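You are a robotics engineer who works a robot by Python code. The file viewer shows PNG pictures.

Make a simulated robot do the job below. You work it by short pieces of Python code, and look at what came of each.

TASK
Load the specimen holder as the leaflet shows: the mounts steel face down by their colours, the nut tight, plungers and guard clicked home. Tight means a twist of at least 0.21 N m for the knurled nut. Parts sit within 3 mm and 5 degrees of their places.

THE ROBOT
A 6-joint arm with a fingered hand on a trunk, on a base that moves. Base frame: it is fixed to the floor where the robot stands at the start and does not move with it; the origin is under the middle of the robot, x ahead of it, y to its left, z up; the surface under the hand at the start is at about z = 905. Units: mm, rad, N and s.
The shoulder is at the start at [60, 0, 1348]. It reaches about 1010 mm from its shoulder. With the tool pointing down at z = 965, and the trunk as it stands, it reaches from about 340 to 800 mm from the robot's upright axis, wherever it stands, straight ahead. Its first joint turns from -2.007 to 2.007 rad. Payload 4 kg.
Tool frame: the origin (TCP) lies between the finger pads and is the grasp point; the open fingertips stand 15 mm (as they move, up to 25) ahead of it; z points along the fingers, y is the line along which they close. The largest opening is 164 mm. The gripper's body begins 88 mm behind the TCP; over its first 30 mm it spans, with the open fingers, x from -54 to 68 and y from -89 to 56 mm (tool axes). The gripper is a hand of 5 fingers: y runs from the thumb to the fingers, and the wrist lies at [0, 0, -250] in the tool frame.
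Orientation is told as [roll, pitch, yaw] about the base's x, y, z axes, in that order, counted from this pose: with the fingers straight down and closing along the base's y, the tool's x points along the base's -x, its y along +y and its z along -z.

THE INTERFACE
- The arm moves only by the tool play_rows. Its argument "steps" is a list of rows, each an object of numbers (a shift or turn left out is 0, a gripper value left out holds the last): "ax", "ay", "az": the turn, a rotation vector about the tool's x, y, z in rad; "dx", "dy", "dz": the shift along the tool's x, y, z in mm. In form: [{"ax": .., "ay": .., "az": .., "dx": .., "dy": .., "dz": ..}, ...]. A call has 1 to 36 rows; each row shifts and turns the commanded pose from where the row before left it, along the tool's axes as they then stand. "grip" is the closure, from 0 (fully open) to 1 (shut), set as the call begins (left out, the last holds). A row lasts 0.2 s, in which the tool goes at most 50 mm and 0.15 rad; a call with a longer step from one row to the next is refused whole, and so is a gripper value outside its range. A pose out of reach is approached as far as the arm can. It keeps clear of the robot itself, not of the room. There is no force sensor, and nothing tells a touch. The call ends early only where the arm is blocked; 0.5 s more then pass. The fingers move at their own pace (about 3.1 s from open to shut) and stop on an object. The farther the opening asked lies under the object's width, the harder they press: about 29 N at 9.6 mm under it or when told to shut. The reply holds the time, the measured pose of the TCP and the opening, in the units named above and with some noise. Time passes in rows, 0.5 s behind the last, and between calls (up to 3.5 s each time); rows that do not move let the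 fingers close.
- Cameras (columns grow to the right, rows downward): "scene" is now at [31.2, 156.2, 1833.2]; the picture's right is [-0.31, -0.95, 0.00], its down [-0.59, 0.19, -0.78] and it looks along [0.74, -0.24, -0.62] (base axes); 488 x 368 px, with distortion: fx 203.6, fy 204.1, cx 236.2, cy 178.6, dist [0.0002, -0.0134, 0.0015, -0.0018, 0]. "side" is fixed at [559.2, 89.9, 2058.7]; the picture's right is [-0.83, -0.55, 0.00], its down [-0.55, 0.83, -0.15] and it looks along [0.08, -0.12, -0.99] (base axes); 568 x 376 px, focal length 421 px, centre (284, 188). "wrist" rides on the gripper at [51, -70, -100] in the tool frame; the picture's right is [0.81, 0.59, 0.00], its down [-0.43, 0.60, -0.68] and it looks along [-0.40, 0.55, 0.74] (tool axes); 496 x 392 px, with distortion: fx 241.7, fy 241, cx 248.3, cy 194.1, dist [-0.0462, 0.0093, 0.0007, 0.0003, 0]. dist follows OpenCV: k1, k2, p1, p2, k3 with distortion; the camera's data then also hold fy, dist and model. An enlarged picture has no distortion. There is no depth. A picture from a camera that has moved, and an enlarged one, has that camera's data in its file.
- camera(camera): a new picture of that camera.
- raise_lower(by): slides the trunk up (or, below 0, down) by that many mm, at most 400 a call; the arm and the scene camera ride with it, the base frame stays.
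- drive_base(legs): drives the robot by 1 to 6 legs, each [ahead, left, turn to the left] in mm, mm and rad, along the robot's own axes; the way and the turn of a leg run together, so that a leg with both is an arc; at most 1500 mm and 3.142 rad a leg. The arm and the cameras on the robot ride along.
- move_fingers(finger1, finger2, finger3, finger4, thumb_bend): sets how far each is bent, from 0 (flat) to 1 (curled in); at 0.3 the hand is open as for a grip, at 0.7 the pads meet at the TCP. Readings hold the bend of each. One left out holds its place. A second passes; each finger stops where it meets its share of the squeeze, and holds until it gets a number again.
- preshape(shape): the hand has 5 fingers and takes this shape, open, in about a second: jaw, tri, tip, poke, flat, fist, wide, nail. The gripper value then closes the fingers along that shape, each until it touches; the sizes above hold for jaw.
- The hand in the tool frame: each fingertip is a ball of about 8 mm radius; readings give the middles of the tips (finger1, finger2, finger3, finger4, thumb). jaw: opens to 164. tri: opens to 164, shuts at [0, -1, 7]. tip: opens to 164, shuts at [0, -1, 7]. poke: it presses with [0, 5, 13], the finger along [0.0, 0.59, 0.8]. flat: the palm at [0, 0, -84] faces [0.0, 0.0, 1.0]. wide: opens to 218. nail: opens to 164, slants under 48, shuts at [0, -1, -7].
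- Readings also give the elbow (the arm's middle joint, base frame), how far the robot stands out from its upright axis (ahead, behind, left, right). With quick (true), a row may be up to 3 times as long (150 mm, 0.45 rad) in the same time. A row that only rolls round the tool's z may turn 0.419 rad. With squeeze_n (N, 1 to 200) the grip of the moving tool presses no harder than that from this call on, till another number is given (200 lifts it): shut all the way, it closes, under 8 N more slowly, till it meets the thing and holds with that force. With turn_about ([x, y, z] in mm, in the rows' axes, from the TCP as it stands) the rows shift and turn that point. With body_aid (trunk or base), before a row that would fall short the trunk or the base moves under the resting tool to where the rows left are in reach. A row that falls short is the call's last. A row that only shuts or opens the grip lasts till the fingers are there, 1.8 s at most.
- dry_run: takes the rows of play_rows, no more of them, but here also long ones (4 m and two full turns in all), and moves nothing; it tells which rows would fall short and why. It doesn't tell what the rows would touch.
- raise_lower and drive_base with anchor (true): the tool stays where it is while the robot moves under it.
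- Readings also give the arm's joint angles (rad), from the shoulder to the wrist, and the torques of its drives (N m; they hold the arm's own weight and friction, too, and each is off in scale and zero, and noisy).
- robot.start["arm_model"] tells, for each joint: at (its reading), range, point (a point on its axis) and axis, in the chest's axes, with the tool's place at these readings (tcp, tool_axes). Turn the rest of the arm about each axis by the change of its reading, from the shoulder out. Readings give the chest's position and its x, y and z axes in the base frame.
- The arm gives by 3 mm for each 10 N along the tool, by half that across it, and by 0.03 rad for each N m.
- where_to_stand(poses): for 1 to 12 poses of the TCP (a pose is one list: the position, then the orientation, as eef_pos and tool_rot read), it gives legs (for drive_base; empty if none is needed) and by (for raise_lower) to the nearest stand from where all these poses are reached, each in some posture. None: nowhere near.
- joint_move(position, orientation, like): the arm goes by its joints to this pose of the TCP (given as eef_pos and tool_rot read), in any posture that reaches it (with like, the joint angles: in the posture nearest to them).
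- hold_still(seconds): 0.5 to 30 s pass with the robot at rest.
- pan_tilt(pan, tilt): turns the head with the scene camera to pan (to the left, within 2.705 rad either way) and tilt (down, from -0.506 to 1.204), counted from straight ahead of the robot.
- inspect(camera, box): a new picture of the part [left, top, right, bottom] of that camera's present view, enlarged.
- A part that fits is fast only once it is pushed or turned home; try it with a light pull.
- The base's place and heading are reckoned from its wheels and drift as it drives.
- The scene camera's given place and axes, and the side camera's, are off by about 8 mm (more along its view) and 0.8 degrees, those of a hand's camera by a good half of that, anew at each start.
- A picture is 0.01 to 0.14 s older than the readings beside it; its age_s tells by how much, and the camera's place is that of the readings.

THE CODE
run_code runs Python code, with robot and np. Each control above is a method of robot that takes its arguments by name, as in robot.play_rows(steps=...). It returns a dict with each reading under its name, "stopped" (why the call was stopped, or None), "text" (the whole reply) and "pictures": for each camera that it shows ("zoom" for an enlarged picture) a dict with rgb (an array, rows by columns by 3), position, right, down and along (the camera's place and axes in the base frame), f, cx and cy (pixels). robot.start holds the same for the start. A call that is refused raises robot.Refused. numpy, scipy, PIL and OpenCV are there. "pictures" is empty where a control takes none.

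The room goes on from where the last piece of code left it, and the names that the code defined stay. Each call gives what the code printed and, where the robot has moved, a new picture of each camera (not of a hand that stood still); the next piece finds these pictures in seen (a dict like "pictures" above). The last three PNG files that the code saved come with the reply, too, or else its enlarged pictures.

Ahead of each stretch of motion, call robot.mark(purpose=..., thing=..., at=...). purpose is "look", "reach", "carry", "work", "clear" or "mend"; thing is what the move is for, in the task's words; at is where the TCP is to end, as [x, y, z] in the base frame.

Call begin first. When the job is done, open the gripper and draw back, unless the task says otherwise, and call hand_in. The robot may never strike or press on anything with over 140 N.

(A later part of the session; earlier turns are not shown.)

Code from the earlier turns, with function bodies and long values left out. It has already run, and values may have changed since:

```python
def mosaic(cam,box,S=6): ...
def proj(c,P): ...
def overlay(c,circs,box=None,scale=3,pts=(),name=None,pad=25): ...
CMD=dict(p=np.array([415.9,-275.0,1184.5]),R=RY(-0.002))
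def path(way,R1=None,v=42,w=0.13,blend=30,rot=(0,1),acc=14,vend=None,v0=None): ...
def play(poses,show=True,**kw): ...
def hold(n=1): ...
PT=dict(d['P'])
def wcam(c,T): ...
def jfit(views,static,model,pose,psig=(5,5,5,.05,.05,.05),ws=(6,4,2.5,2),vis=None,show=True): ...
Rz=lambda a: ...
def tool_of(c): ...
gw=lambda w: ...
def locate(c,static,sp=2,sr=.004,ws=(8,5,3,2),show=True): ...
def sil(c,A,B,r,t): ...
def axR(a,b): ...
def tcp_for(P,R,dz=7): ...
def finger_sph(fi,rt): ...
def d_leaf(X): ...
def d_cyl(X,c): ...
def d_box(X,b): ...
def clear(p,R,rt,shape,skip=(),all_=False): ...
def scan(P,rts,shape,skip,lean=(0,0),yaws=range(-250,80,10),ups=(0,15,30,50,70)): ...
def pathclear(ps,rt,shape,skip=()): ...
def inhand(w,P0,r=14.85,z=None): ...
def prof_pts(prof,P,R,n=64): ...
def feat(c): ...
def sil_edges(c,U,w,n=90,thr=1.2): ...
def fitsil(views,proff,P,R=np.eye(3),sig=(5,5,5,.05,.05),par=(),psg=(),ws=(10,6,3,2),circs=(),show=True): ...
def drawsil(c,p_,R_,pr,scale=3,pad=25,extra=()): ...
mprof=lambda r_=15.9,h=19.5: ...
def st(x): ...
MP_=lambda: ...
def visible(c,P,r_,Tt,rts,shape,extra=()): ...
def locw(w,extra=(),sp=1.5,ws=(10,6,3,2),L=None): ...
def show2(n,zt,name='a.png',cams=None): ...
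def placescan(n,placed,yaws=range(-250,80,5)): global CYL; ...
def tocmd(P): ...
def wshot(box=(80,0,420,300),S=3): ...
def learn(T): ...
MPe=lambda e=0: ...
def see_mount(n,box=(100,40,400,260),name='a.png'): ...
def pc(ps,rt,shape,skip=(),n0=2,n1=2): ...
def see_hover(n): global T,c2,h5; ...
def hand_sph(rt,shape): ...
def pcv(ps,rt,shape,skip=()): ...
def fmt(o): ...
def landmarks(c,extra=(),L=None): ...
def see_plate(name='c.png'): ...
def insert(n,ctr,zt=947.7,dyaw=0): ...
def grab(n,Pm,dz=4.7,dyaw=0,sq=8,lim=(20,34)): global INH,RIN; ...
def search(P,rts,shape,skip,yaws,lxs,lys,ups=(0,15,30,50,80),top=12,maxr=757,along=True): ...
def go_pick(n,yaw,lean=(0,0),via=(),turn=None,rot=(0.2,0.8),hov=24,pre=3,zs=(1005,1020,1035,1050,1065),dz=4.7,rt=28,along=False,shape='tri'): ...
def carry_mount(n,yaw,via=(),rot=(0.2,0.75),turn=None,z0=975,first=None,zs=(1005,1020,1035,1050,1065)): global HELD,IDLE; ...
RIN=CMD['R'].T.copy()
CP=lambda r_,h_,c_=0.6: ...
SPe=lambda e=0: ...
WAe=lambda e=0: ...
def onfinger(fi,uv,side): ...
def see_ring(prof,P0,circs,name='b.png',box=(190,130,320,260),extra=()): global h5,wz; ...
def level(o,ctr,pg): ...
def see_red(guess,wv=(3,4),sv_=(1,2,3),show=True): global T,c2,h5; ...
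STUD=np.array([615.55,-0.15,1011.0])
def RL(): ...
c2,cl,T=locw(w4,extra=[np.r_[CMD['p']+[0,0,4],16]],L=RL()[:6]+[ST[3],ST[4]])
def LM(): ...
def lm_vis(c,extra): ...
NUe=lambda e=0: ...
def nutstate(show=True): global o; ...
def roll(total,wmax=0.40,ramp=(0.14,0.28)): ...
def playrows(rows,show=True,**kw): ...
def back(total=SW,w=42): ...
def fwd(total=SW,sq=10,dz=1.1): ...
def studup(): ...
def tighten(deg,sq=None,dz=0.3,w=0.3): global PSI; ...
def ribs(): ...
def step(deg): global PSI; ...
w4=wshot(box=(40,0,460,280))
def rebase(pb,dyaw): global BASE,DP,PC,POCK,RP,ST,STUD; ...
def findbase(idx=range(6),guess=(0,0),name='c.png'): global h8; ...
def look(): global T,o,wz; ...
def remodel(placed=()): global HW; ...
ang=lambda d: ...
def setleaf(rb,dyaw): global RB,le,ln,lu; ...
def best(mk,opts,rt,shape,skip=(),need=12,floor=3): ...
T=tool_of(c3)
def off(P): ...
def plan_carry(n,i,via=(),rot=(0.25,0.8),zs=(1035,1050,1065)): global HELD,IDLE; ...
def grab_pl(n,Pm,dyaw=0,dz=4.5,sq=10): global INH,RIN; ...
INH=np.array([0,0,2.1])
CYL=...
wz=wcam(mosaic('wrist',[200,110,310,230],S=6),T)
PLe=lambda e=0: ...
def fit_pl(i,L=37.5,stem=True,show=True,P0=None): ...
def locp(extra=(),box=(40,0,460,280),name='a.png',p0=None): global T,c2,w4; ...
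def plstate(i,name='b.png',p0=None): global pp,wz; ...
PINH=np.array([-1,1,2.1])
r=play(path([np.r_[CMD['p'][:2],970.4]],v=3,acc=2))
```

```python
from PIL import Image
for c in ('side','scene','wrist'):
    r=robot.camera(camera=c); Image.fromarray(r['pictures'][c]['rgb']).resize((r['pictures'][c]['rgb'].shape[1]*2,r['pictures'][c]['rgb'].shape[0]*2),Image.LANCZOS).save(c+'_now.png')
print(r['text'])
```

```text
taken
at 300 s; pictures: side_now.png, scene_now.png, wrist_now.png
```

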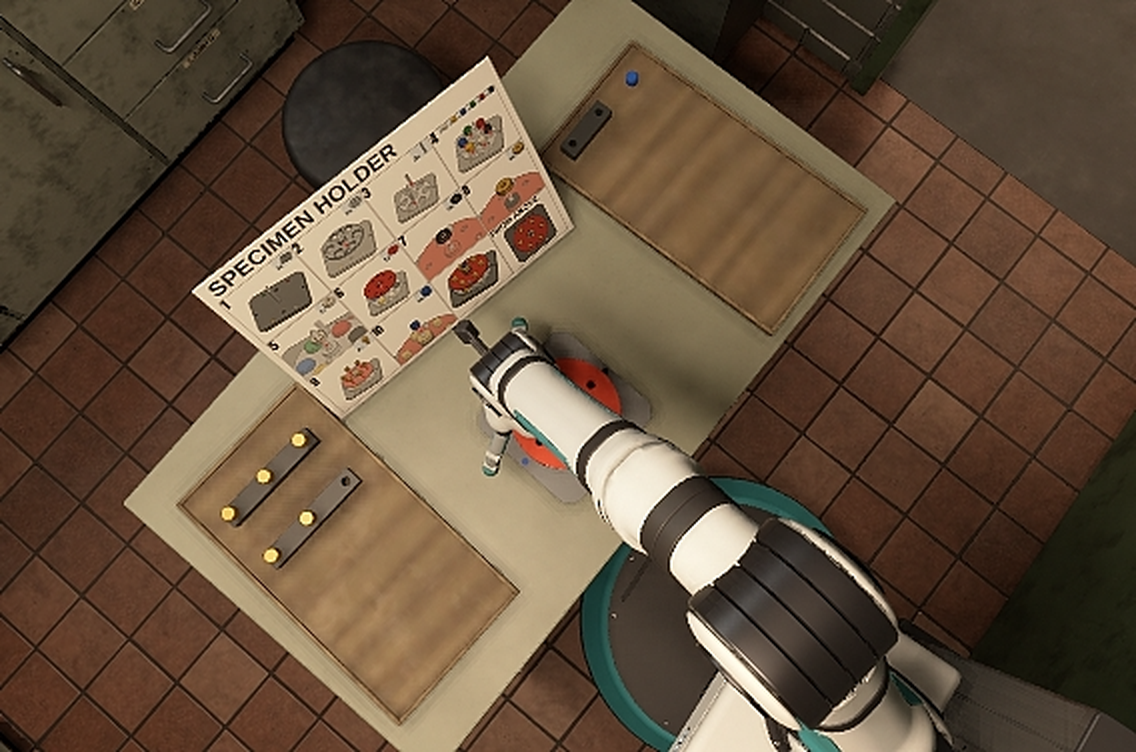

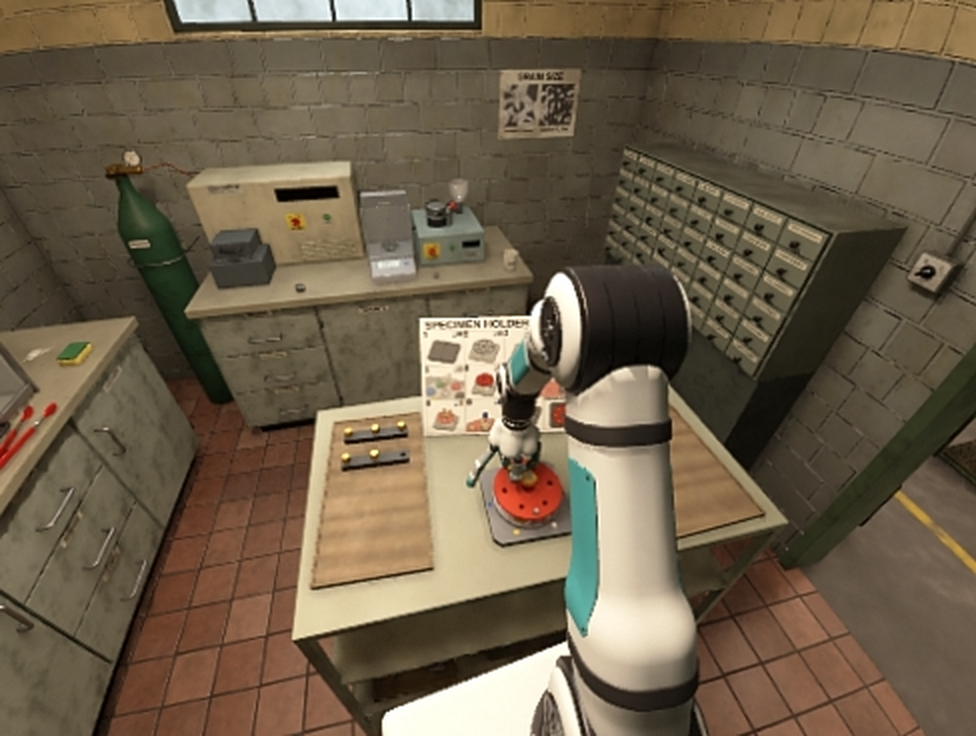

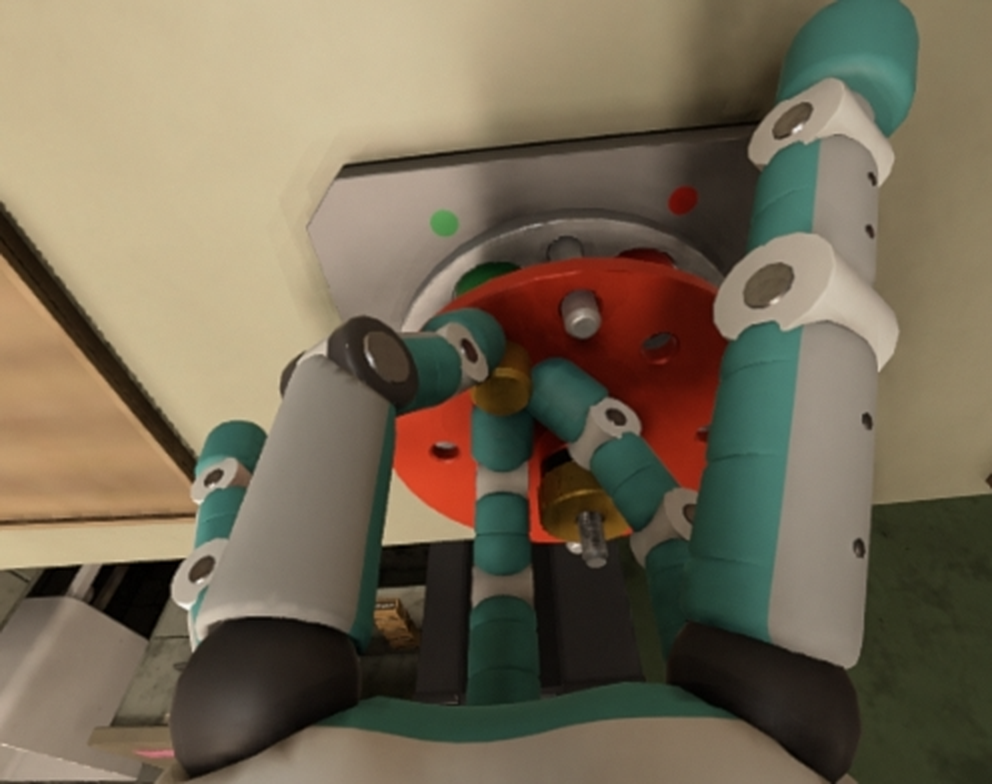

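```python
m=mosaic('side',[150,160,250,215]); print(m['rgb'].shape)
Image.fromarray(m['rgb']).rotate(-35,expand=True,resample=Image.BICUBIC).resize((1500,1350),Image.LANCZOS).save('a.png')
m=mosaic('side',[215,90,295,165])
Image.fromarray(m['rgb']).rotate(-35,expand=True,resample=Image.BICUBIC).resize((1400,1400),Image.LANCZOS).save('b.png')
```

```text
(330, 600, 3)
at 300 s; pictures: a.png, b.png
```

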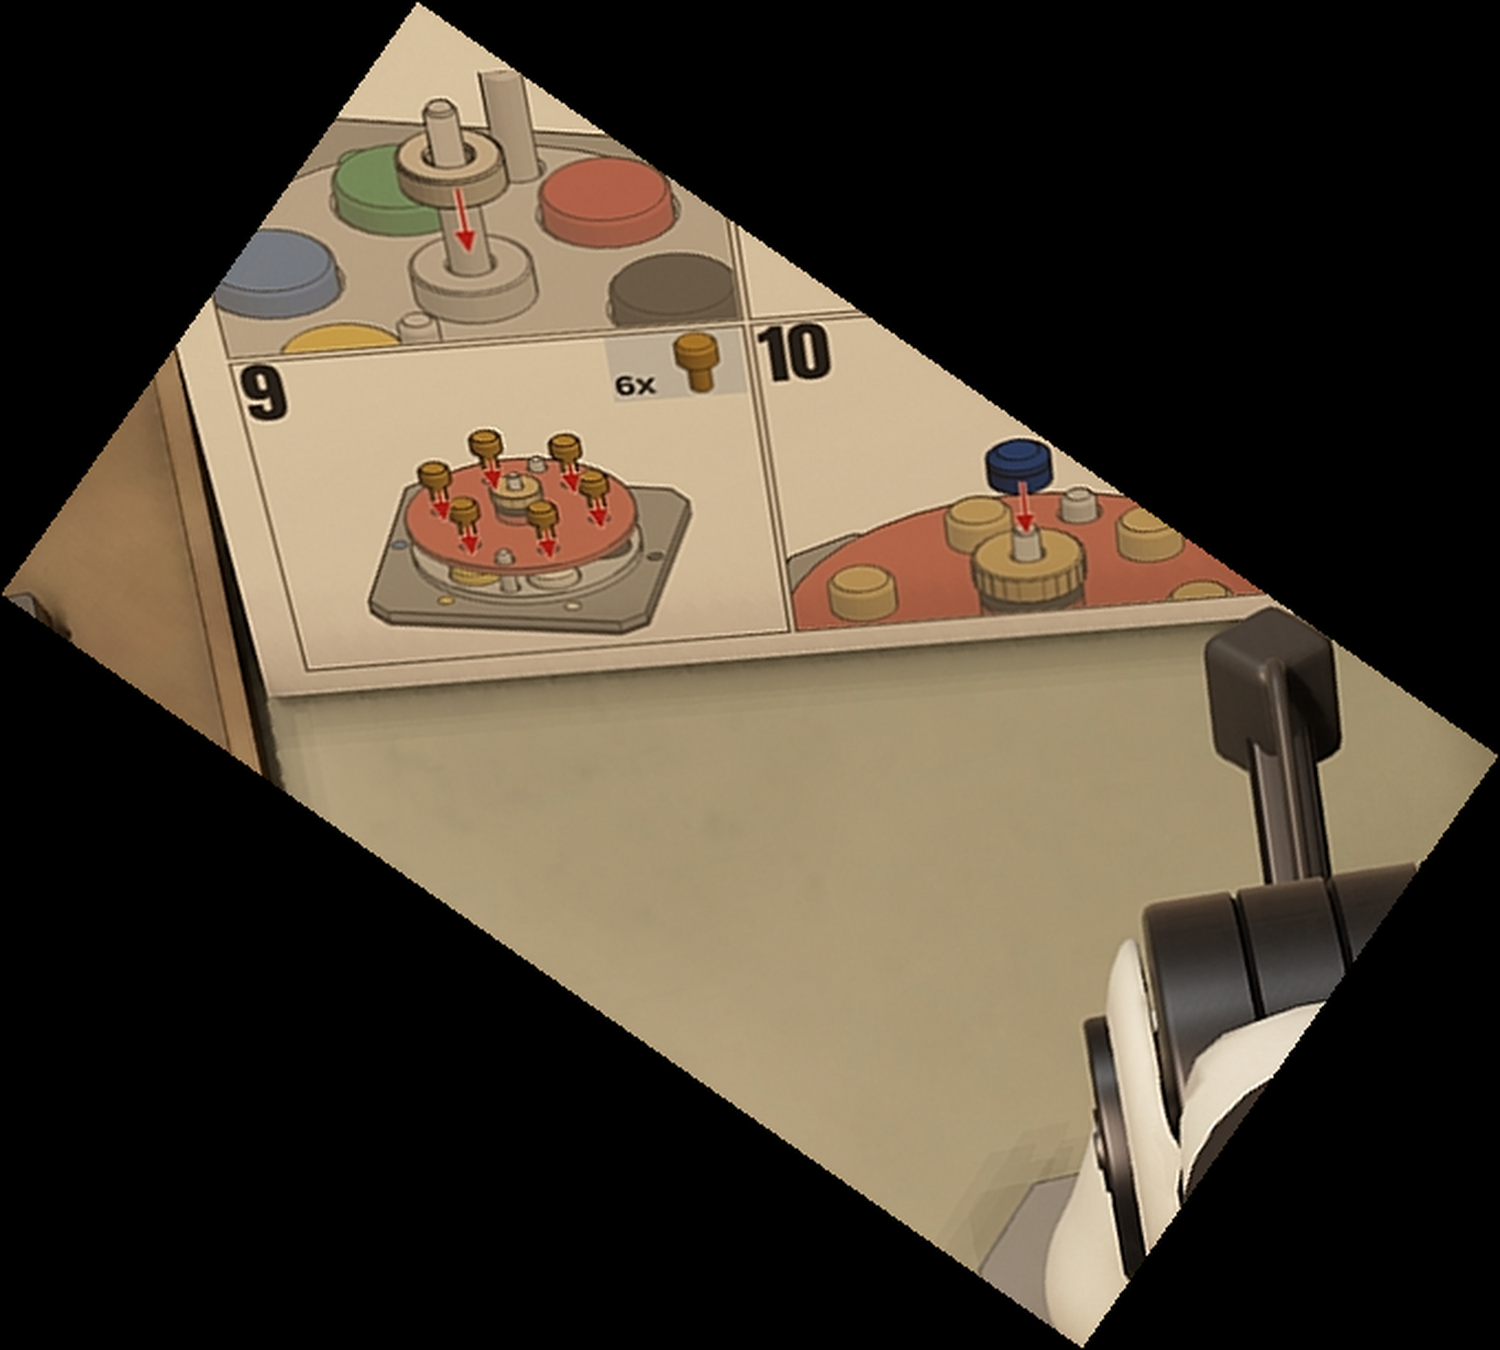

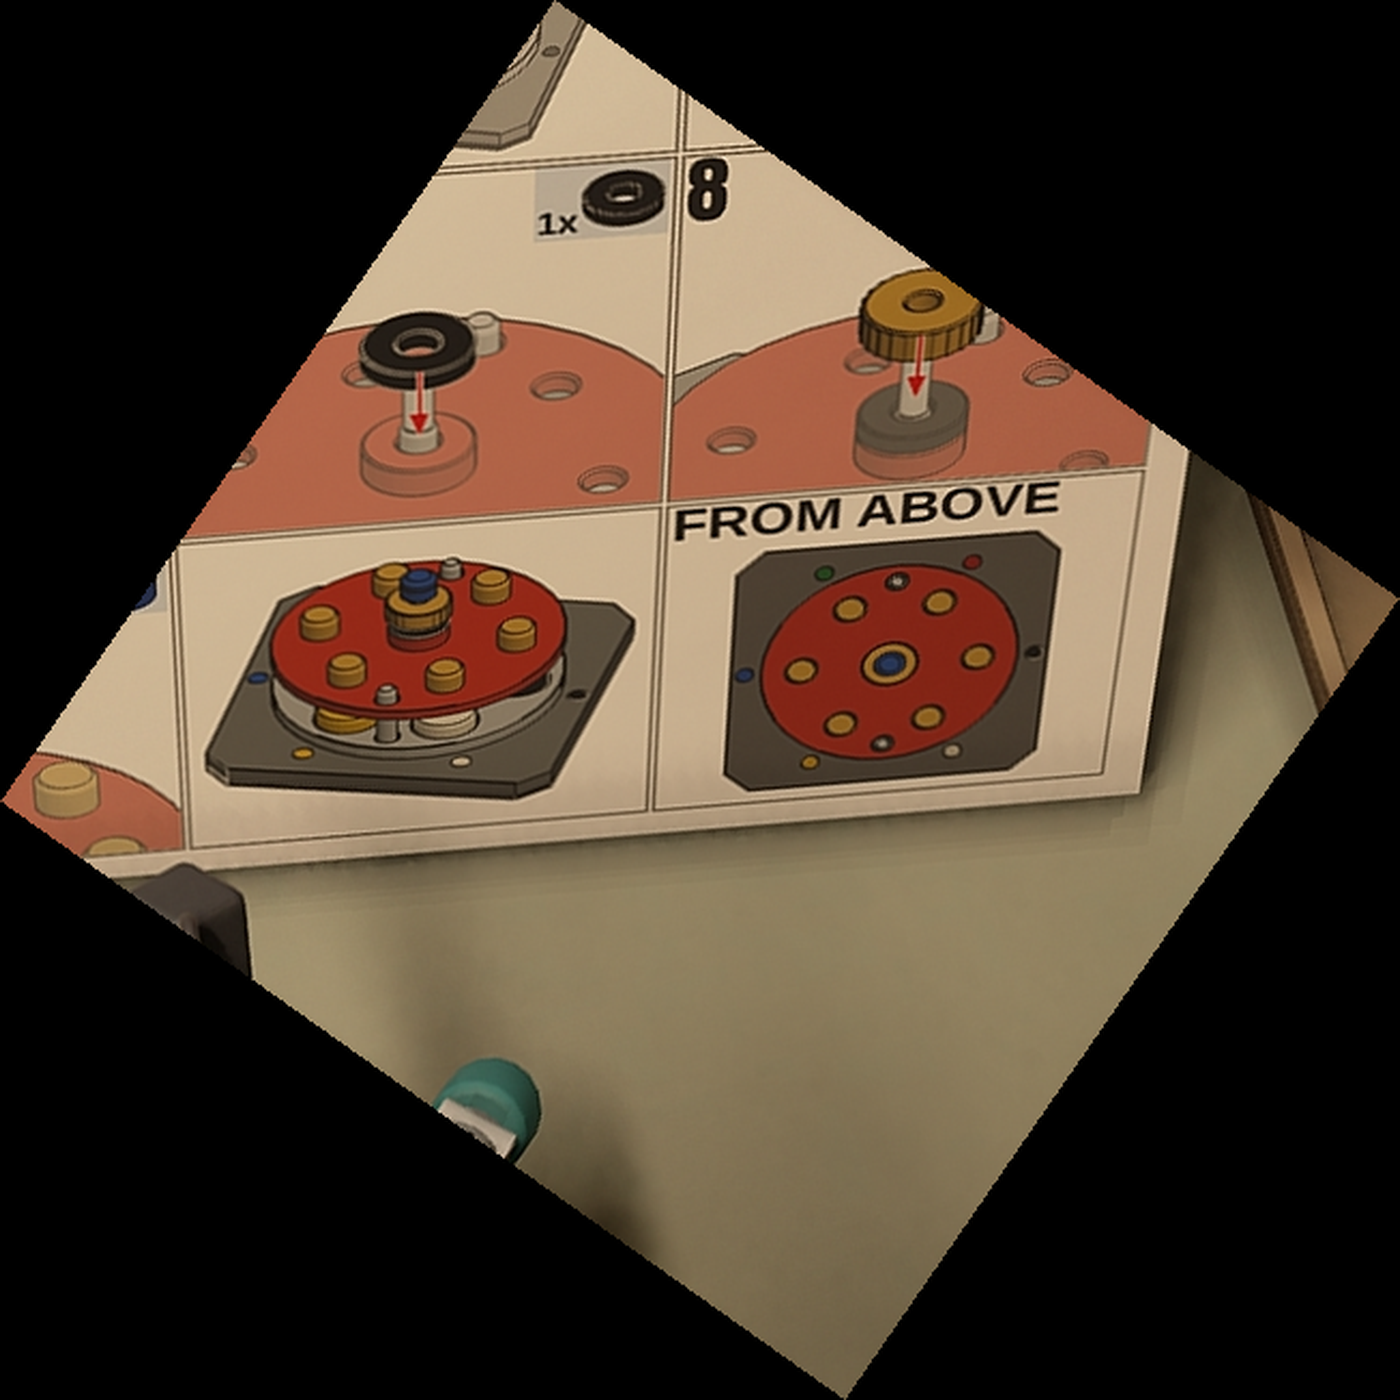

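```python
robot.mark(purpose='work',thing='plunger',at=[671.6,17.2,983.0])
r=play(path([np.r_[CMD['p'][:2],983.0]],v=5,acc=3))
plstate(0,'c.png',p0=[673.3,16.4,982])
print(r['fingertips'])
```

```text
t 301.5 stopped None pos [674.4, 18.4, 981.5] cmd [671.6  17.2 983. ] rot [0.005, 0.003, 1.97] cmdrot [0.0, 0.0, 1.967] w 15.3 q [0.206, 0.492, 0.0, 2.002, -0.009, 0.649, 2.545] tq [-0.39, -19.59, 0.88, -5.84, -0.05, -0.05, 0.04]
 located: shift [0.15 0.58 0.7 ] turn [-0.69  0.36 -1.27] {0: (30, 0.3), 1: (16, 2.1), 2: (27, 1.6), 3: (36, 0.1), 4: (36, 1.4)}
 tool [673.44  17.03 982.72] cmd [671.62  17.21 983.  ] [ 0.6   0.5  -1.27]
head top [671.96  17.58 980.83] off hole [-0.17 -0.01 16.68] tilt [ 0.34 -0.65] rel tool [-1.08  1.15  1.89] tool-cmd [ 1.82 -0.18 -0.28]
[[98.1, -31.1, 0.6], [8.3, 11.8, 5.9], [-8.7, 12.3, 6.7], [-89.4, -28.3, 5.1], [0.4, -14.3, 6.1]]
at 301 s; pictures: scene, wrist, side, c.png
```

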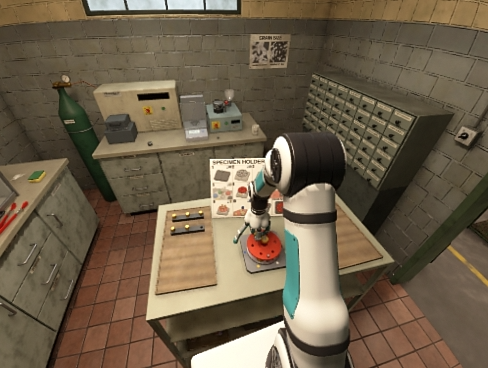

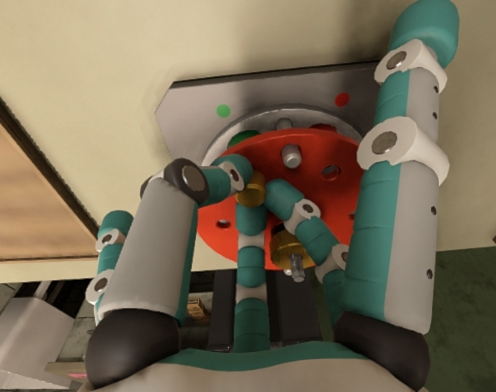

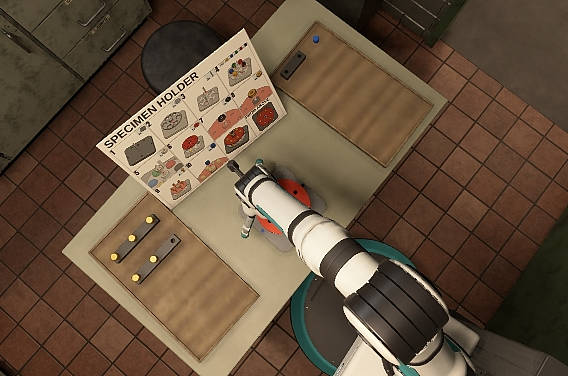

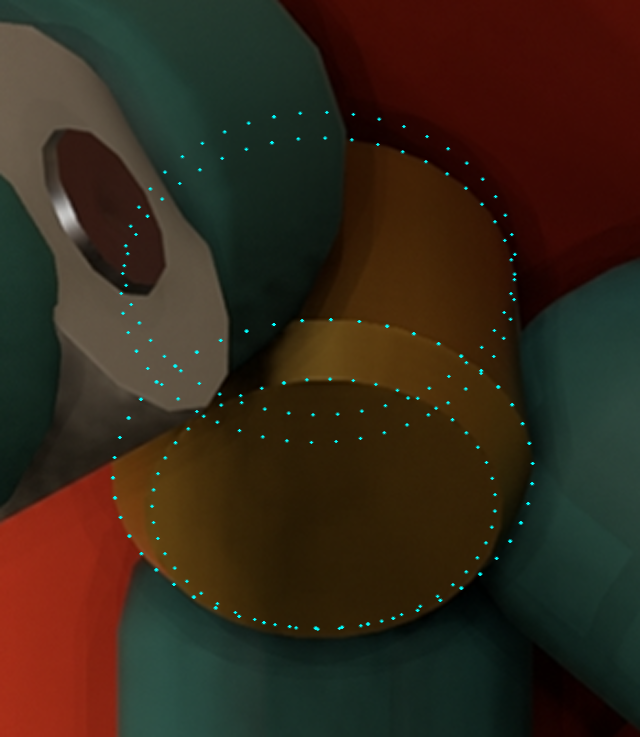

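```python
robot.mark(purpose='mend',thing='plunger',at=[671.6,17.2,985.2])
r=play(hold(1)+path([np.r_[CMD['p'][:2],985.2]],v=5,acc=3),grip=gw(26))
print(r['fingertips'])
def plstate(i,name='b.png',p0=None,P0=None,quiet=False):
    global wz,pp
    locp([np.r_[CMD['p']-[0,0,10],14],np.r_[STUD[:2],990,20]],name=None,p0=p0)
    wz=wcam(mosaic('wrist',[200,110,310,230],S=6),T)
    p_,R_,cl=fit_pl(i,stem=False,show=False,P0=T[0]+T[1]@PINH if P0 is None else np.array(P0,float)); pp=p_
    print('head top',p_,'off hole',(p_-HW[i]),'tilt',np.degrees(R_[:2,2]),'rel tool',T[1].T@(p_-T[0]),'tool-cmd',T[0]-CMD['p'])
    if name: overlay(wz,cl+[np.r_[HW[i],9.53]],scale=2.2,pad=50,name=name)
plstate(0,'c.png',P0=[672,17.6,980])
```

```text
t 303.2 stopped None pos [672.6, 18.5, 983.9] cmd [671.6  17.2 985.2] rot [0.005, 0.003, 1.97] cmdrot [0.0, 0.0, 1.967] w 26.5 q [0.206, 0.485, 0.0, 2.004, -0.009, 0.653, 2.543] tq [-0.7, -18.52, 0.79, -6.16, -0.11, -0.06, 0.12]
[[108.8, -35.9, -7.9], [11.9, 16.6, 5.6], [-11.6, 16.2, 6.9], [-111.8, -37.3, -10.7], [0.7, -20.3, 5.4]]
 located: shift [ 0.28 -0.32  0.33] turn [-1.38 -0.44 -0.92] {0: (29, 0.3), 1: (30, 1.4), 2: (28, 1.4), 3: (36, 0.2), 4: (36, 1.5)}
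 tool [673.08  16.75 986.01] cmd [671.62  17.21 985.2 ] [ 0.13  1.44 -0.92]
head top [671.9   17.78 978.69] off hole [-0.23  0.18 14.54] tilt [ 0.35 -0.6 ] rel tool [-1.41  0.7   7.32] tool-cmd [ 1.46 -0.46  0.81]
at 303 s; pictures: scene, wrist, side, c.png
```

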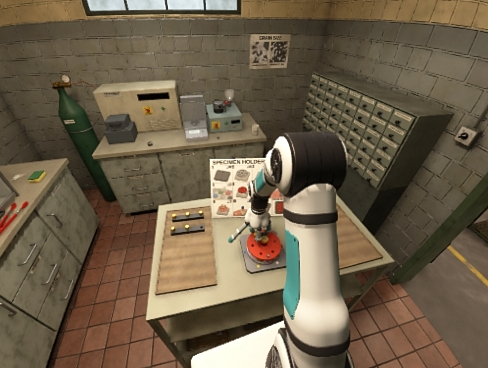

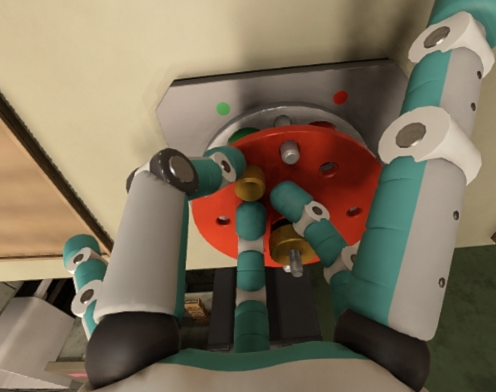

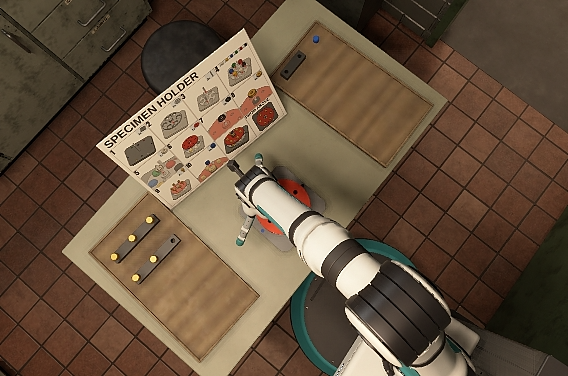

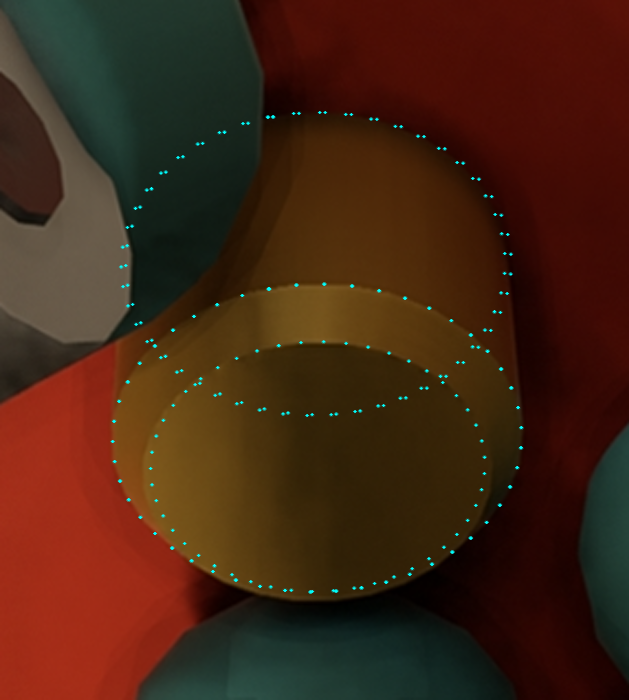

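```python
robot.mark(purpose='work',thing='plunger',at=[671.2,17.5,976.0])
xy=np.array([671.2,17.5])
r=play(path([np.r_[xy,982.3]],v=5,acc=3)+[(np.r_[xy,982.3],CMD['R'])],grip=1.0,squeeze_n=22)
print(r['fingertips'])
plstate(0,None,P0=[672,17.7,978.7])
r=play(path([np.r_[xy,976.0]],v=3,acc=3))
plstate(0,'c.png',p0=[673,17,982.5],P0=[672,17.7,978.7])
```

```text
t 304.1 stopped None pos [672.6, 19.4, 981.1] cmd [671.2  17.5 982.3] rot [0.005, 0.003, 1.97] cmdrot [0.0, 0.0, 1.967] w 14.9 q [0.208, 0.492, 0.0, 2.004, -0.009, 0.648, 2.543] tq [-0.87, -18.93, 0.82, -6.13, -0.12, -0.16, 0.16]
[[109.7, -34.6, -8.3], [8.4, 11.5, 7.2], [-9.1, 11.6, 6.9], [-111.7, -37.3, -10.1], [-0.1, -15.8, 7.2]]
 located: shift [ 0.46 -0.74  0.97] turn [-1.2  -0.28 -0.74] {0: (30, 0.3), 1: (27, 1.4), 2: (29, 1.4), 3: (36, 0.2), 4: (36, 1.6)}
 tool [672.82  16.62 983.76] cmd [671.2  17.5 982.3] [ 0.21  1.22 -0.74]
head top [672.39  17.88 978.72] off hole [ 0.26  0.29 14.57] tilt [ 1.   -0.43] rel tool [-1.33 -0.09  5.03] tool-cmd [ 1.62 -0.88  1.46]
t 305.2 stopped None pos [673.4, 18.3, 978.7] cmd [671.2  17.5 976. ] rot [0.004, 0.003, 1.97] cmdrot [0.0, 0.0, 1.967] w 16.5 q [0.206, 0.497, 0.0, 2.0, -0.007, 0.644, 2.543] tq [-1.53, -13.78, 0.8, -4.1, 0.1, -0.3, 0.12]
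 located: shift [ 0.02 -0.52 -1.26] turn [-0.98  0.   -1.47] {0: (28, 0.3), 1: (25, 1.2), 2: (36, 0.1), 3: (36, 1.1)}
 tool [673.05  16.52 981.22] cmd [671.2  17.5 976. ] [ 0.38  0.9  -1.47]
head top [671.99  17.34 978.57] off hole [-0.14 -0.25 14.42] tilt [ 0.48 -0.56] rel tool [-1.17  0.66  2.64] tool-cmd [ 1.85 -0.98  5.22]
at 305 s; pictures: scene, wrist, side, c.png
```

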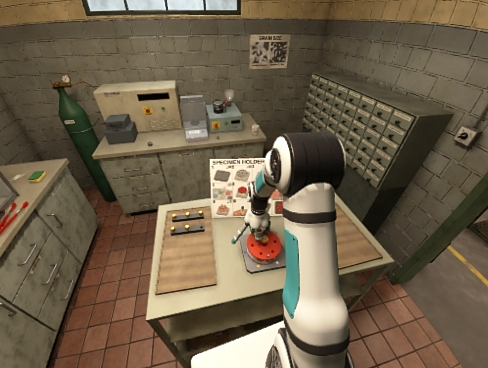

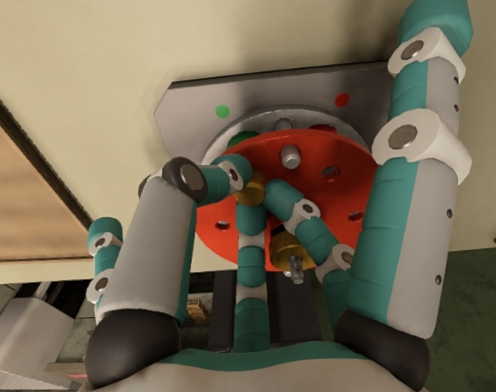

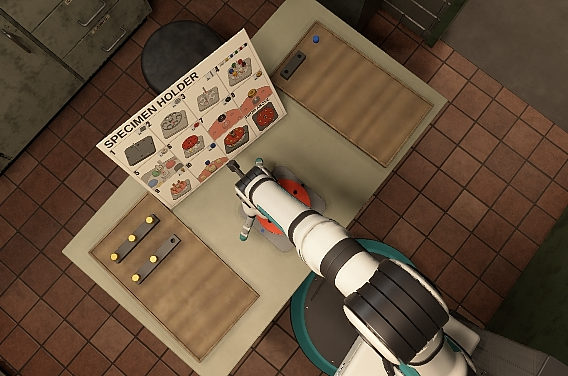

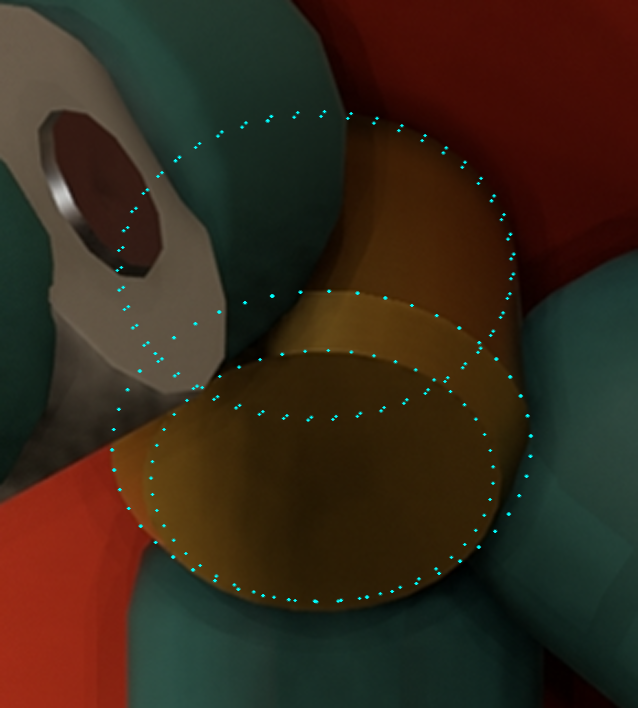

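```python
print(r['fingertips'])
robot.mark(purpose='work',thing='plunger',at=[671.2,17.5,984.5])
r=play(path([np.r_[xy,984.5]],v=4,acc=3)); print(r['fingertips'])
plstate(0,'c.png',p0=[673,17,983.5],P0=[672,17.7,979.5])
```

```text
[[98.1, -32.2, 0.8], [7.7, 10.7, 6.1], [-8.7, 11.6, 6.1], [-96.5, -32.6, 1.6], [0.0, -15.1, 6.7]]
t 306.2 stopped None pos [673.1, 18.5, 980.5] cmd [671.2  17.5 984.5] rot [0.005, 0.003, 1.97] cmdrot [0.0, 0.0, 1.967] w 16.2 q [0.206, 0.492, 0.0, 2.004, -0.009, 0.648, 2.545] tq [-1.69, -22.37, 0.76, -6.75, 0.14, -0.06, 0.12]
[[89.9, -28.3, 4.4], [7.7, 10.7, 6.1], [-8.7, 11.6, 6.1], [-95.8, -31.7, 2.2], [0.0, -15.1, 6.7]]
 located: shift [-0.01 -0.22 -1.25] turn [-1.4  -0.45 -0.93] {0: (29, 0.3), 1: (21, 1.7), 2: (26, 1.5), 3: (36, 0.3), 4: (36, 1.4)}
 tool [673.06  16.73 982.17] cmd [671.2  17.5 984.5] [ 0.12  1.47 -0.93]
head top [671.79  17.52 978.67] off hole [-0.34 -0.07 14.52] tilt [ 0.1  -0.67] rel tool [-1.22  0.86  3.5 ] tool-cmd [ 1.86 -0.77 -2.33]
at 306 s; pictures: scene, wrist, side, c.png
```

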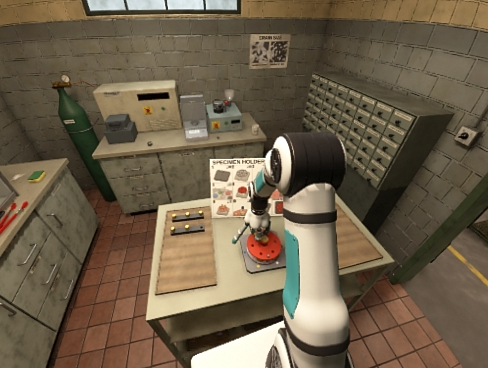

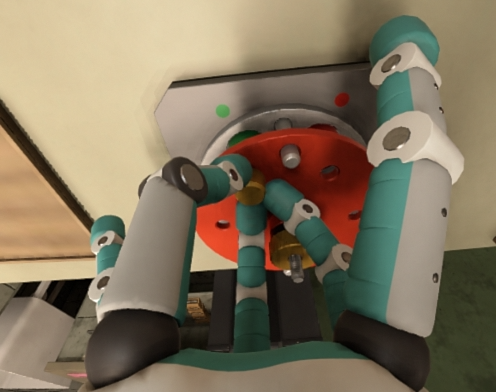

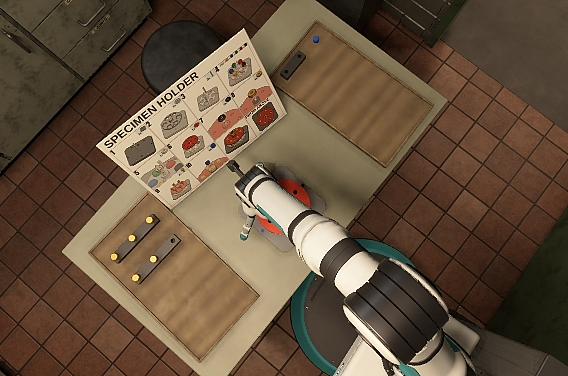

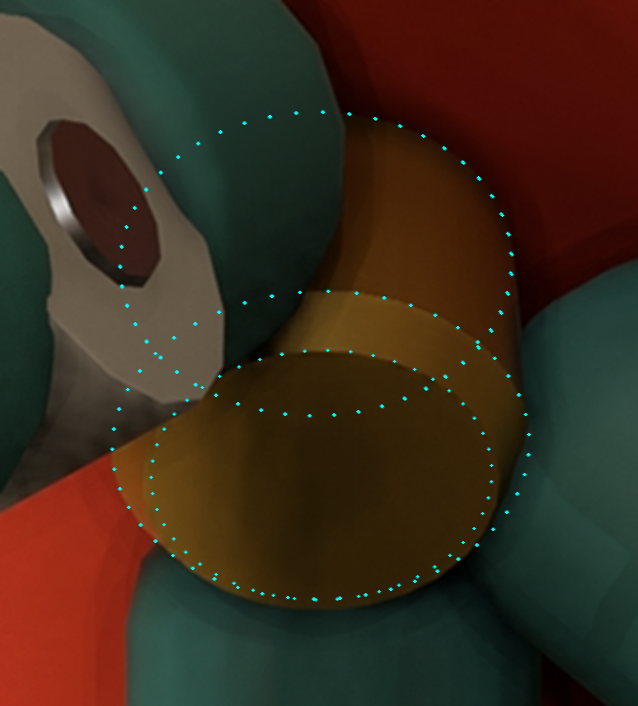

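```python
PDONE=[0]; remodel(PDONE); IDLE=[118,104,92]
for n in ('p1','p5','p2','p6','p3'):
    print(n); scan(PT[n]-[0,0,1.8],(15.5,21),'tri',(n,))
```

```text
p1
  -250:-10leaf -240:1leaf -230:9 -220:1p5 -210:-10p5 -200:-2leaf -190:-1leaf -180:7 -170:9 -160:9 -150:9 -140:5leaf -130:-1leaf -120:-2leaf -110:5leaf -100:9 -90:6leaf -80:-9leaf -70:-10leaf -60:-10leaf -50:-12leaf -40:-11leaf -30:-9leaf -20:8 -10:9 0:7 10:1leaf 20:-3leaf 30:2leaf 40:9 50:5leaf 60:-7leaf 70:-18leaf
p5
  -250:-8p1 -240:-6p1 -230:9 -220:5p2 -210:-4p2 -200:-2p2 -190:9 -180:4p3 -170:-10p3 -160:-4p3 -150:9 -140:9 -130:9 -120:9 -110:9 -100:9 -90:9 -80:9 -70:9 -60:9 -50:9 -40:1p1 -30:-10p1 -20:-1p1 -10:9 0:0p2 10:-5p2 20:2p2 30:9 40:-2p3 50:-10p3 60:3p3 70:9
p2
  -250:9 -240:9 -230:9 -220:0p6 -210:-11p6 -200:-0p6 -190:9 -180:0p5 -170:-5p5 -160:2p5 -150:9 -140:9 -130:9 -120:9 -110:9 -100:9 -90:9 -80:3leaf -70:-8p6 -60:-6p6 -50:9 -40:5p5 -30:-4p5 -20:-2p5 -10:9 0:9 10:9 20:9 30:9 40:9 50:9 60:9 70:-7leaf
p6
  -250:-8p2 -240:-6p2 -230:9 -220:5p3 -210:-4p3 -200:-2p3 -190:9 -180:9 -170:9 -160:9 -150:9 -140:9 -130:9 -120:9 -110:9 -100:9 -90:9 -80:9 -70:9 -60:9 -50:9 -40:0p2 -30:-11p2 -20:-0p2 -10:9 0:1p3 10:-5p3 20:2p3 30:9 40:9 50:9 60:9 70:9
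p3
  -250:9 -240:9 -230:9 -220:9 -210:9 -200:9 -190:9 -180:1p6 -170:-5p6 -160:2p6 -150:9 -140:-2p5 -130:-10p5 -120:3p5 -110:9 -100:9 -90:9 -80:4p1 -70:9 -60:9 -50:9 -40:5p6 -30:-4p6 -20:-2p6 -10:9 0:4p5 10:-10p5 20:-4p5 30:9 40:9 50:9 60:5p1 70:6
at 306 s; pictures: none, as the robot has not moved
```

```python
IDLE=[118]
CYL.pop('h0')
for via in [(),[(760,190)],[(740,220)],[(700,200),(820,290)]]:
    try:
        ps,tg=go_pick('p1',-165,hov=22,pre=1,dz=1.8,via=via,rt=21,rot=(0.2,0.85))
    except AssertionError as e: print(via,'fail',str(e)[:200])
```

```text
option (1065, 36) rows 18 clear 2nut 2nut 4nut 17 41 70 59 45 33 23 15 10 20 43 24 20 19 19
every row is in reach
fingertips at the last pose, as now bent (base frame): [[978.0, 277.0, 973.0], [909.0, 216.0, 972.0], [893.0, 211.0, 9
option (1020, 20) rows 18 clear 2nut 2nut 4nut 15 36 47 62 56 51 47 45 49 62 54 31 22 19 19
every row is in reach
fingertips at the last pose, as now bent (base frame): [[978.0, 277.0, 972.0], [910.0, 216.0, 971.0], [893.0, 211.0, 9
option (1035, 36) rows 18 clear 2nut 2nut 4nut 17 39 58 73 81 79 77 76 81 77 69 38 22 19 19
every row is in reach
fingertips at the last pose, as now bent (base frame): [[978.0, 276.0, 972.0], [910.0, 216.0, 971.0], [894.0, 211.0, 9
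option (1020, 20) rows 19 clear 2nut 2nut 4nut 13 30 45 66 87 90 79 80 66 55 51 51 44 22 19 19
every row is in reach
fingertips at the last pose, as now bent (base frame): [[978.0, 277.0, 972.0], [910.0, 217.0, 972.0], [893.0, 211.0, 9
at 306 s; pictures: scene, wrist, side
```

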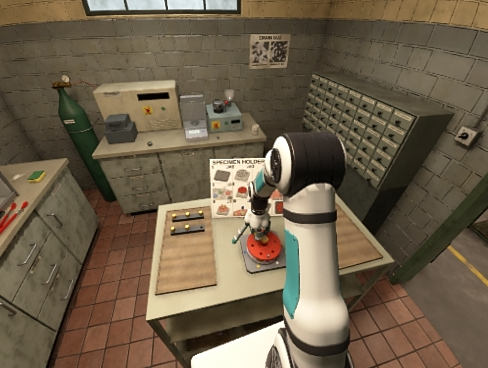

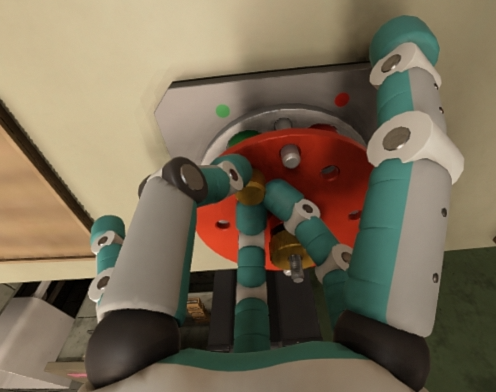

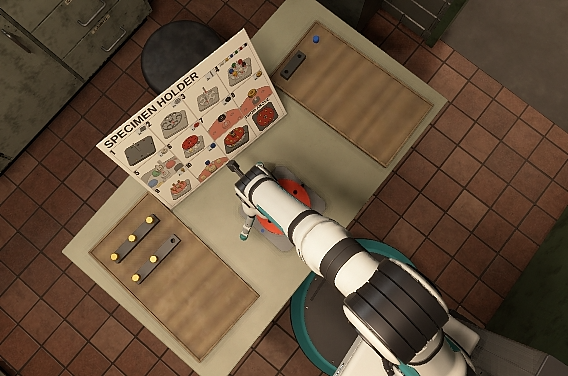

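```python
IDLE=[118,104,92]
ps,tg=go_pick('p1',-165,hov=22,pre=1,dz=1.8,via=[(770,185)],rt=21,rot=(0.2,0.85),zs=(1025,1035,1050))
remodel(PDONE)
robot.mark(purpose='reach',thing='plunger',at=tg.tolist())
r=play(ps,grip=gw(28)); print(r['fingertips'])
def hover_pl(n,name='a.png',box=(40,0,460,280)):
    global c2,T,w4
    w4=wshot(box=box); H,W=w4['rgb'].shape[:2]
    L=[(PT[p],7.75) for p in ('p1','p2','p3','p5','p6') if p in CYL and (lambda u:40<u[0]<W-40 and 40<u[1]<H-40)(proj(w4,PT[p]))]
    c2,cl=locate(w4,L,sp=2,sr=.0015,ws=(24,16,10,5,3,2)); T=tool_of(c2); print('tool',T[0],'cmd',CMD['p'],'off',T[0]-CMD['p'],'model off',off(CMD['p']))
    overlay(c2,cl,box=[0,0,2000,2000],scale=1,name=name)
hover_pl('p1')
```

```text
option (1025, 20) rows 18 clear 2nut 2nut 4nut 16 38 50 60 52 46 43 40 44 56 52 30 22 19 19
every row is in reach
fingertips at the last pose, as now bent (base frame): [[978.0, 277.0, 972.0], [910.0, 216.0, 972.0], [894.0, 211.0, 9
t 311.1 stopped None pos [898.1, 223.3, 976.7] cmd [897.8 221.8 979.5] rot [0.002, -0.006, -2.875] cmdrot [0.0, 0.0, -2.88] w 28.2 q [-0.154, 1.033, 0.0, 1.03, -0.002, 1.08, 1.461] tq [-0.84, -29.07, 0.7, -7.56, -0.09, -0.13, 0.16]
[[111.7, -37.6, -10.6], [13.4, 17.9, 6.2], [-12.4, 18.4, 7.6], [-112.9, -36.7, -10.8], [0.2, -21.8, 6.0]]
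 located: shift [-2.37 -1.87 -0.88] turn [0.43 0.27 1.79] {0: (31, 1.0), 1: (36, 1.3), 2: (36, 0.8)}
tool [897.77 220.6  975.39] cmd [897.81 221.82 979.49] off [-0.04 -1.22 -4.09] model off [ 2.19  0.67 -3.19]
at 311 s; pictures: scene, wrist, side, a.png
```

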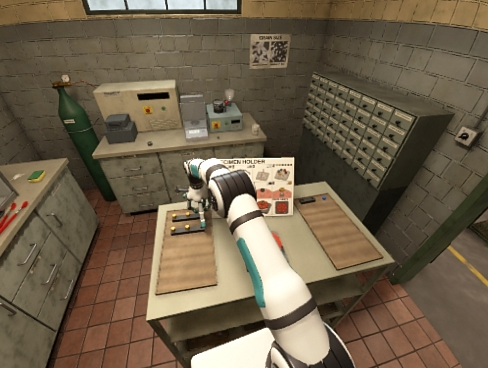

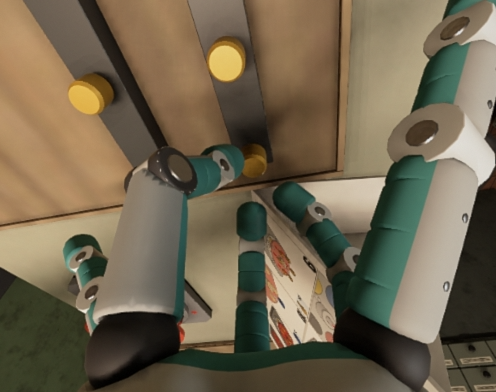

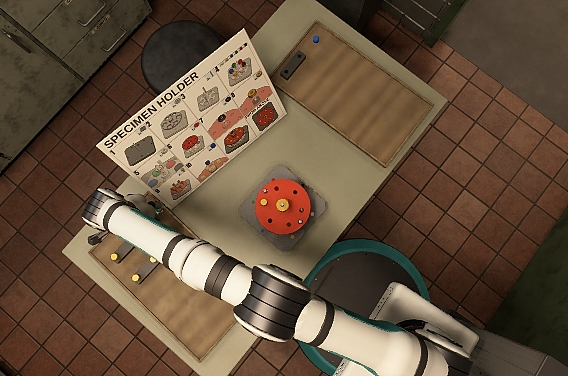

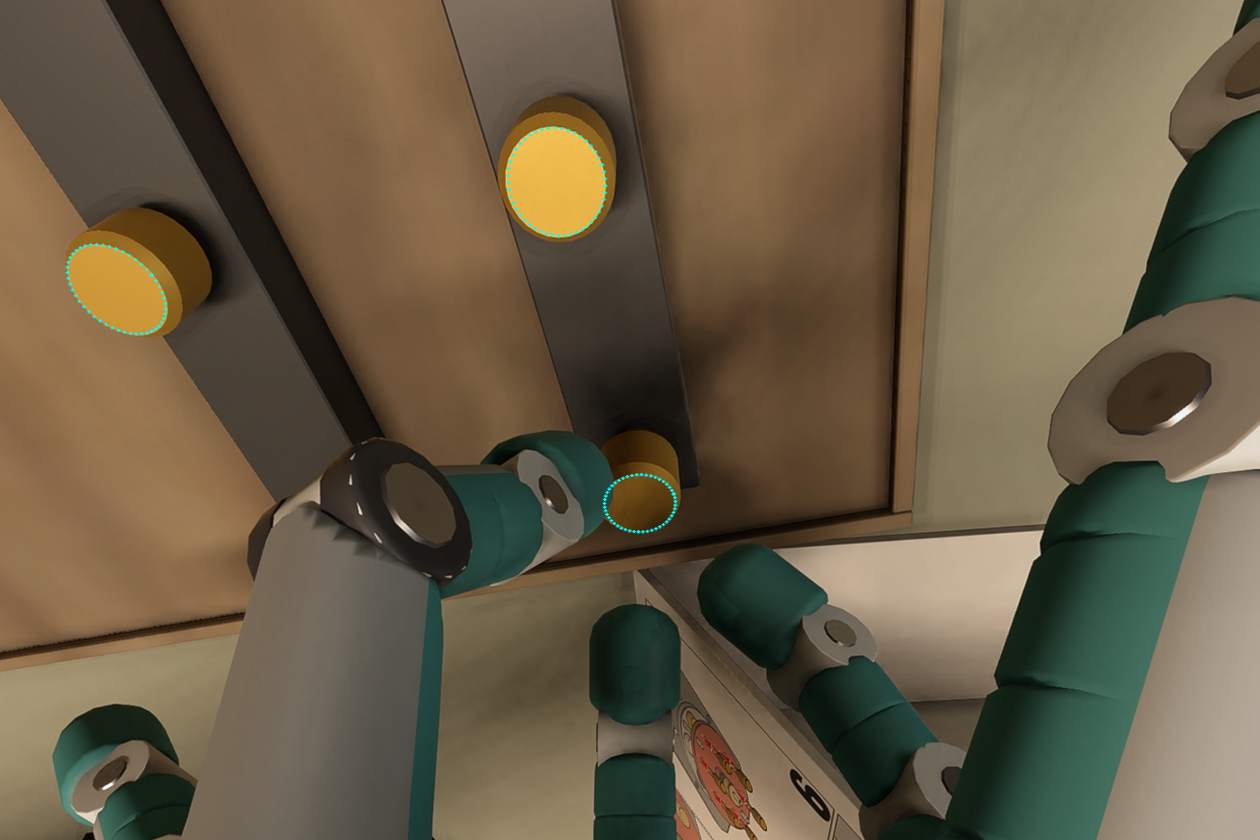

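```python
def meas_pl(n,name=None):
    global wz
    wz=wcam(mosaic('wrist',[200,110,310,230],S=6),T)
    ca=np.degrees(np.arctan2(*(wz['position']-T[0])[1::-1])); Z=lambda z: np.array([0,0,-z])
    M=[(Z(0),7.72,ca-180,ca+180),(Z(1.85),9.53,ca-125,ca+10),(Z(1.85),9.53,ca+75,ca+125),(Z(14.6),9.53,ca-70,ca-8)]
    cs,p_,R_,cl=jfit([(wz,1e-3,1e-5)],[],M,(PT[n].copy(),np.eye(3)),psig=(2,2,.3,.02,.02,1e-4),ws=(9,6,4,2.5,2),show=False)
    print(n,p_,p_-PT[n],'tilt',np.degrees(R_[:2,2]))
    if name: overlay(wz,cl,scale=2.2,pad=50,name=name)
    return p_
def grab_pl(n,Pm,dyaw=0,dz=1.8,sq=12):
    global INH,RIN
    Rg=Rz(np.radians(dyaw))@CMD['R']; INH=np.array([-1,0.8,6.6-dz]); tg=Pm-Rg@INH-(T[0]-CMD['p'])
    ps=path([tg+[0,0,13],tg],Rg,v=10,acc=5,blend=6,rot=(0,.5)); o=pcv(ps,21,'tri',(n,)); print(fmt(o)); assert min(v for v,_ in o)>2
    r=play(ps+[ps[-1]],show=False) if 0 else play(ps,show=False); assert r['stopped'] is None,r['stopped']
    r=play(hold(1),grip=1.0,squeeze_n=sq); print(r['fingertips']); assert r['stopped'] is None and 9<r['grip_width']<22
    RIN=CMD['R'].T.copy()
learn(T); Pm=meas_pl('p1','b.png')
robot.mark(purpose='reach',thing='plunger',at=(Pm+[0,0,4.8]).tolist())
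grab_pl('p1',Pm)
print('h1 plan')
for via in [(),[(760,190)]]:
    try: ps,tg=plan_carry('p1',1,via=via)
    except AssertionError as e: print(via,'fail',str(e)[:200])
```

```text
p1 [899.55 222.64 949.27] [-0.44  0.16 -0.24] tilt [-0.25 -0.24]
17 19 13 9rack1
t 313.5 stopped None pos [902.6, 228.0, 955.4] cmd [900.4 224.9 958.2] rot [0.002, -0.004, -2.875] cmdrot [0.0, 0.0, -2.88] w 13.8 q [-0.157, 1.08, 0.0, 0.995, -0.002, 1.066, 1.464] tq [-0.94, -28.65, 0.71, -7.46, -0.06, -0.17, 0.12]
[[112.0, -36.5, -9.9], [9.1, 11.2, 6.8], [-9.0, 13.4, 7.0], [-112.9, -36.7, -10.8], [0.2, -15.1, 6.8]]
h1 plan
option (1035, 30) rows 13 clear 12 21 21 23 39 50 49 62 56 40 27 16 12
 stem 50 50 55 82 108 135 115 74 40 27 24 11 5
option (1035, 30) rows 13 clear 12 21 22 28 52 69 87 89 69 46 30 16 12
 stem 50 50 55 78 88 112 130 87 49 29 25 12 5
at 313 s; pictures: scene, wrist, side, b.png
```

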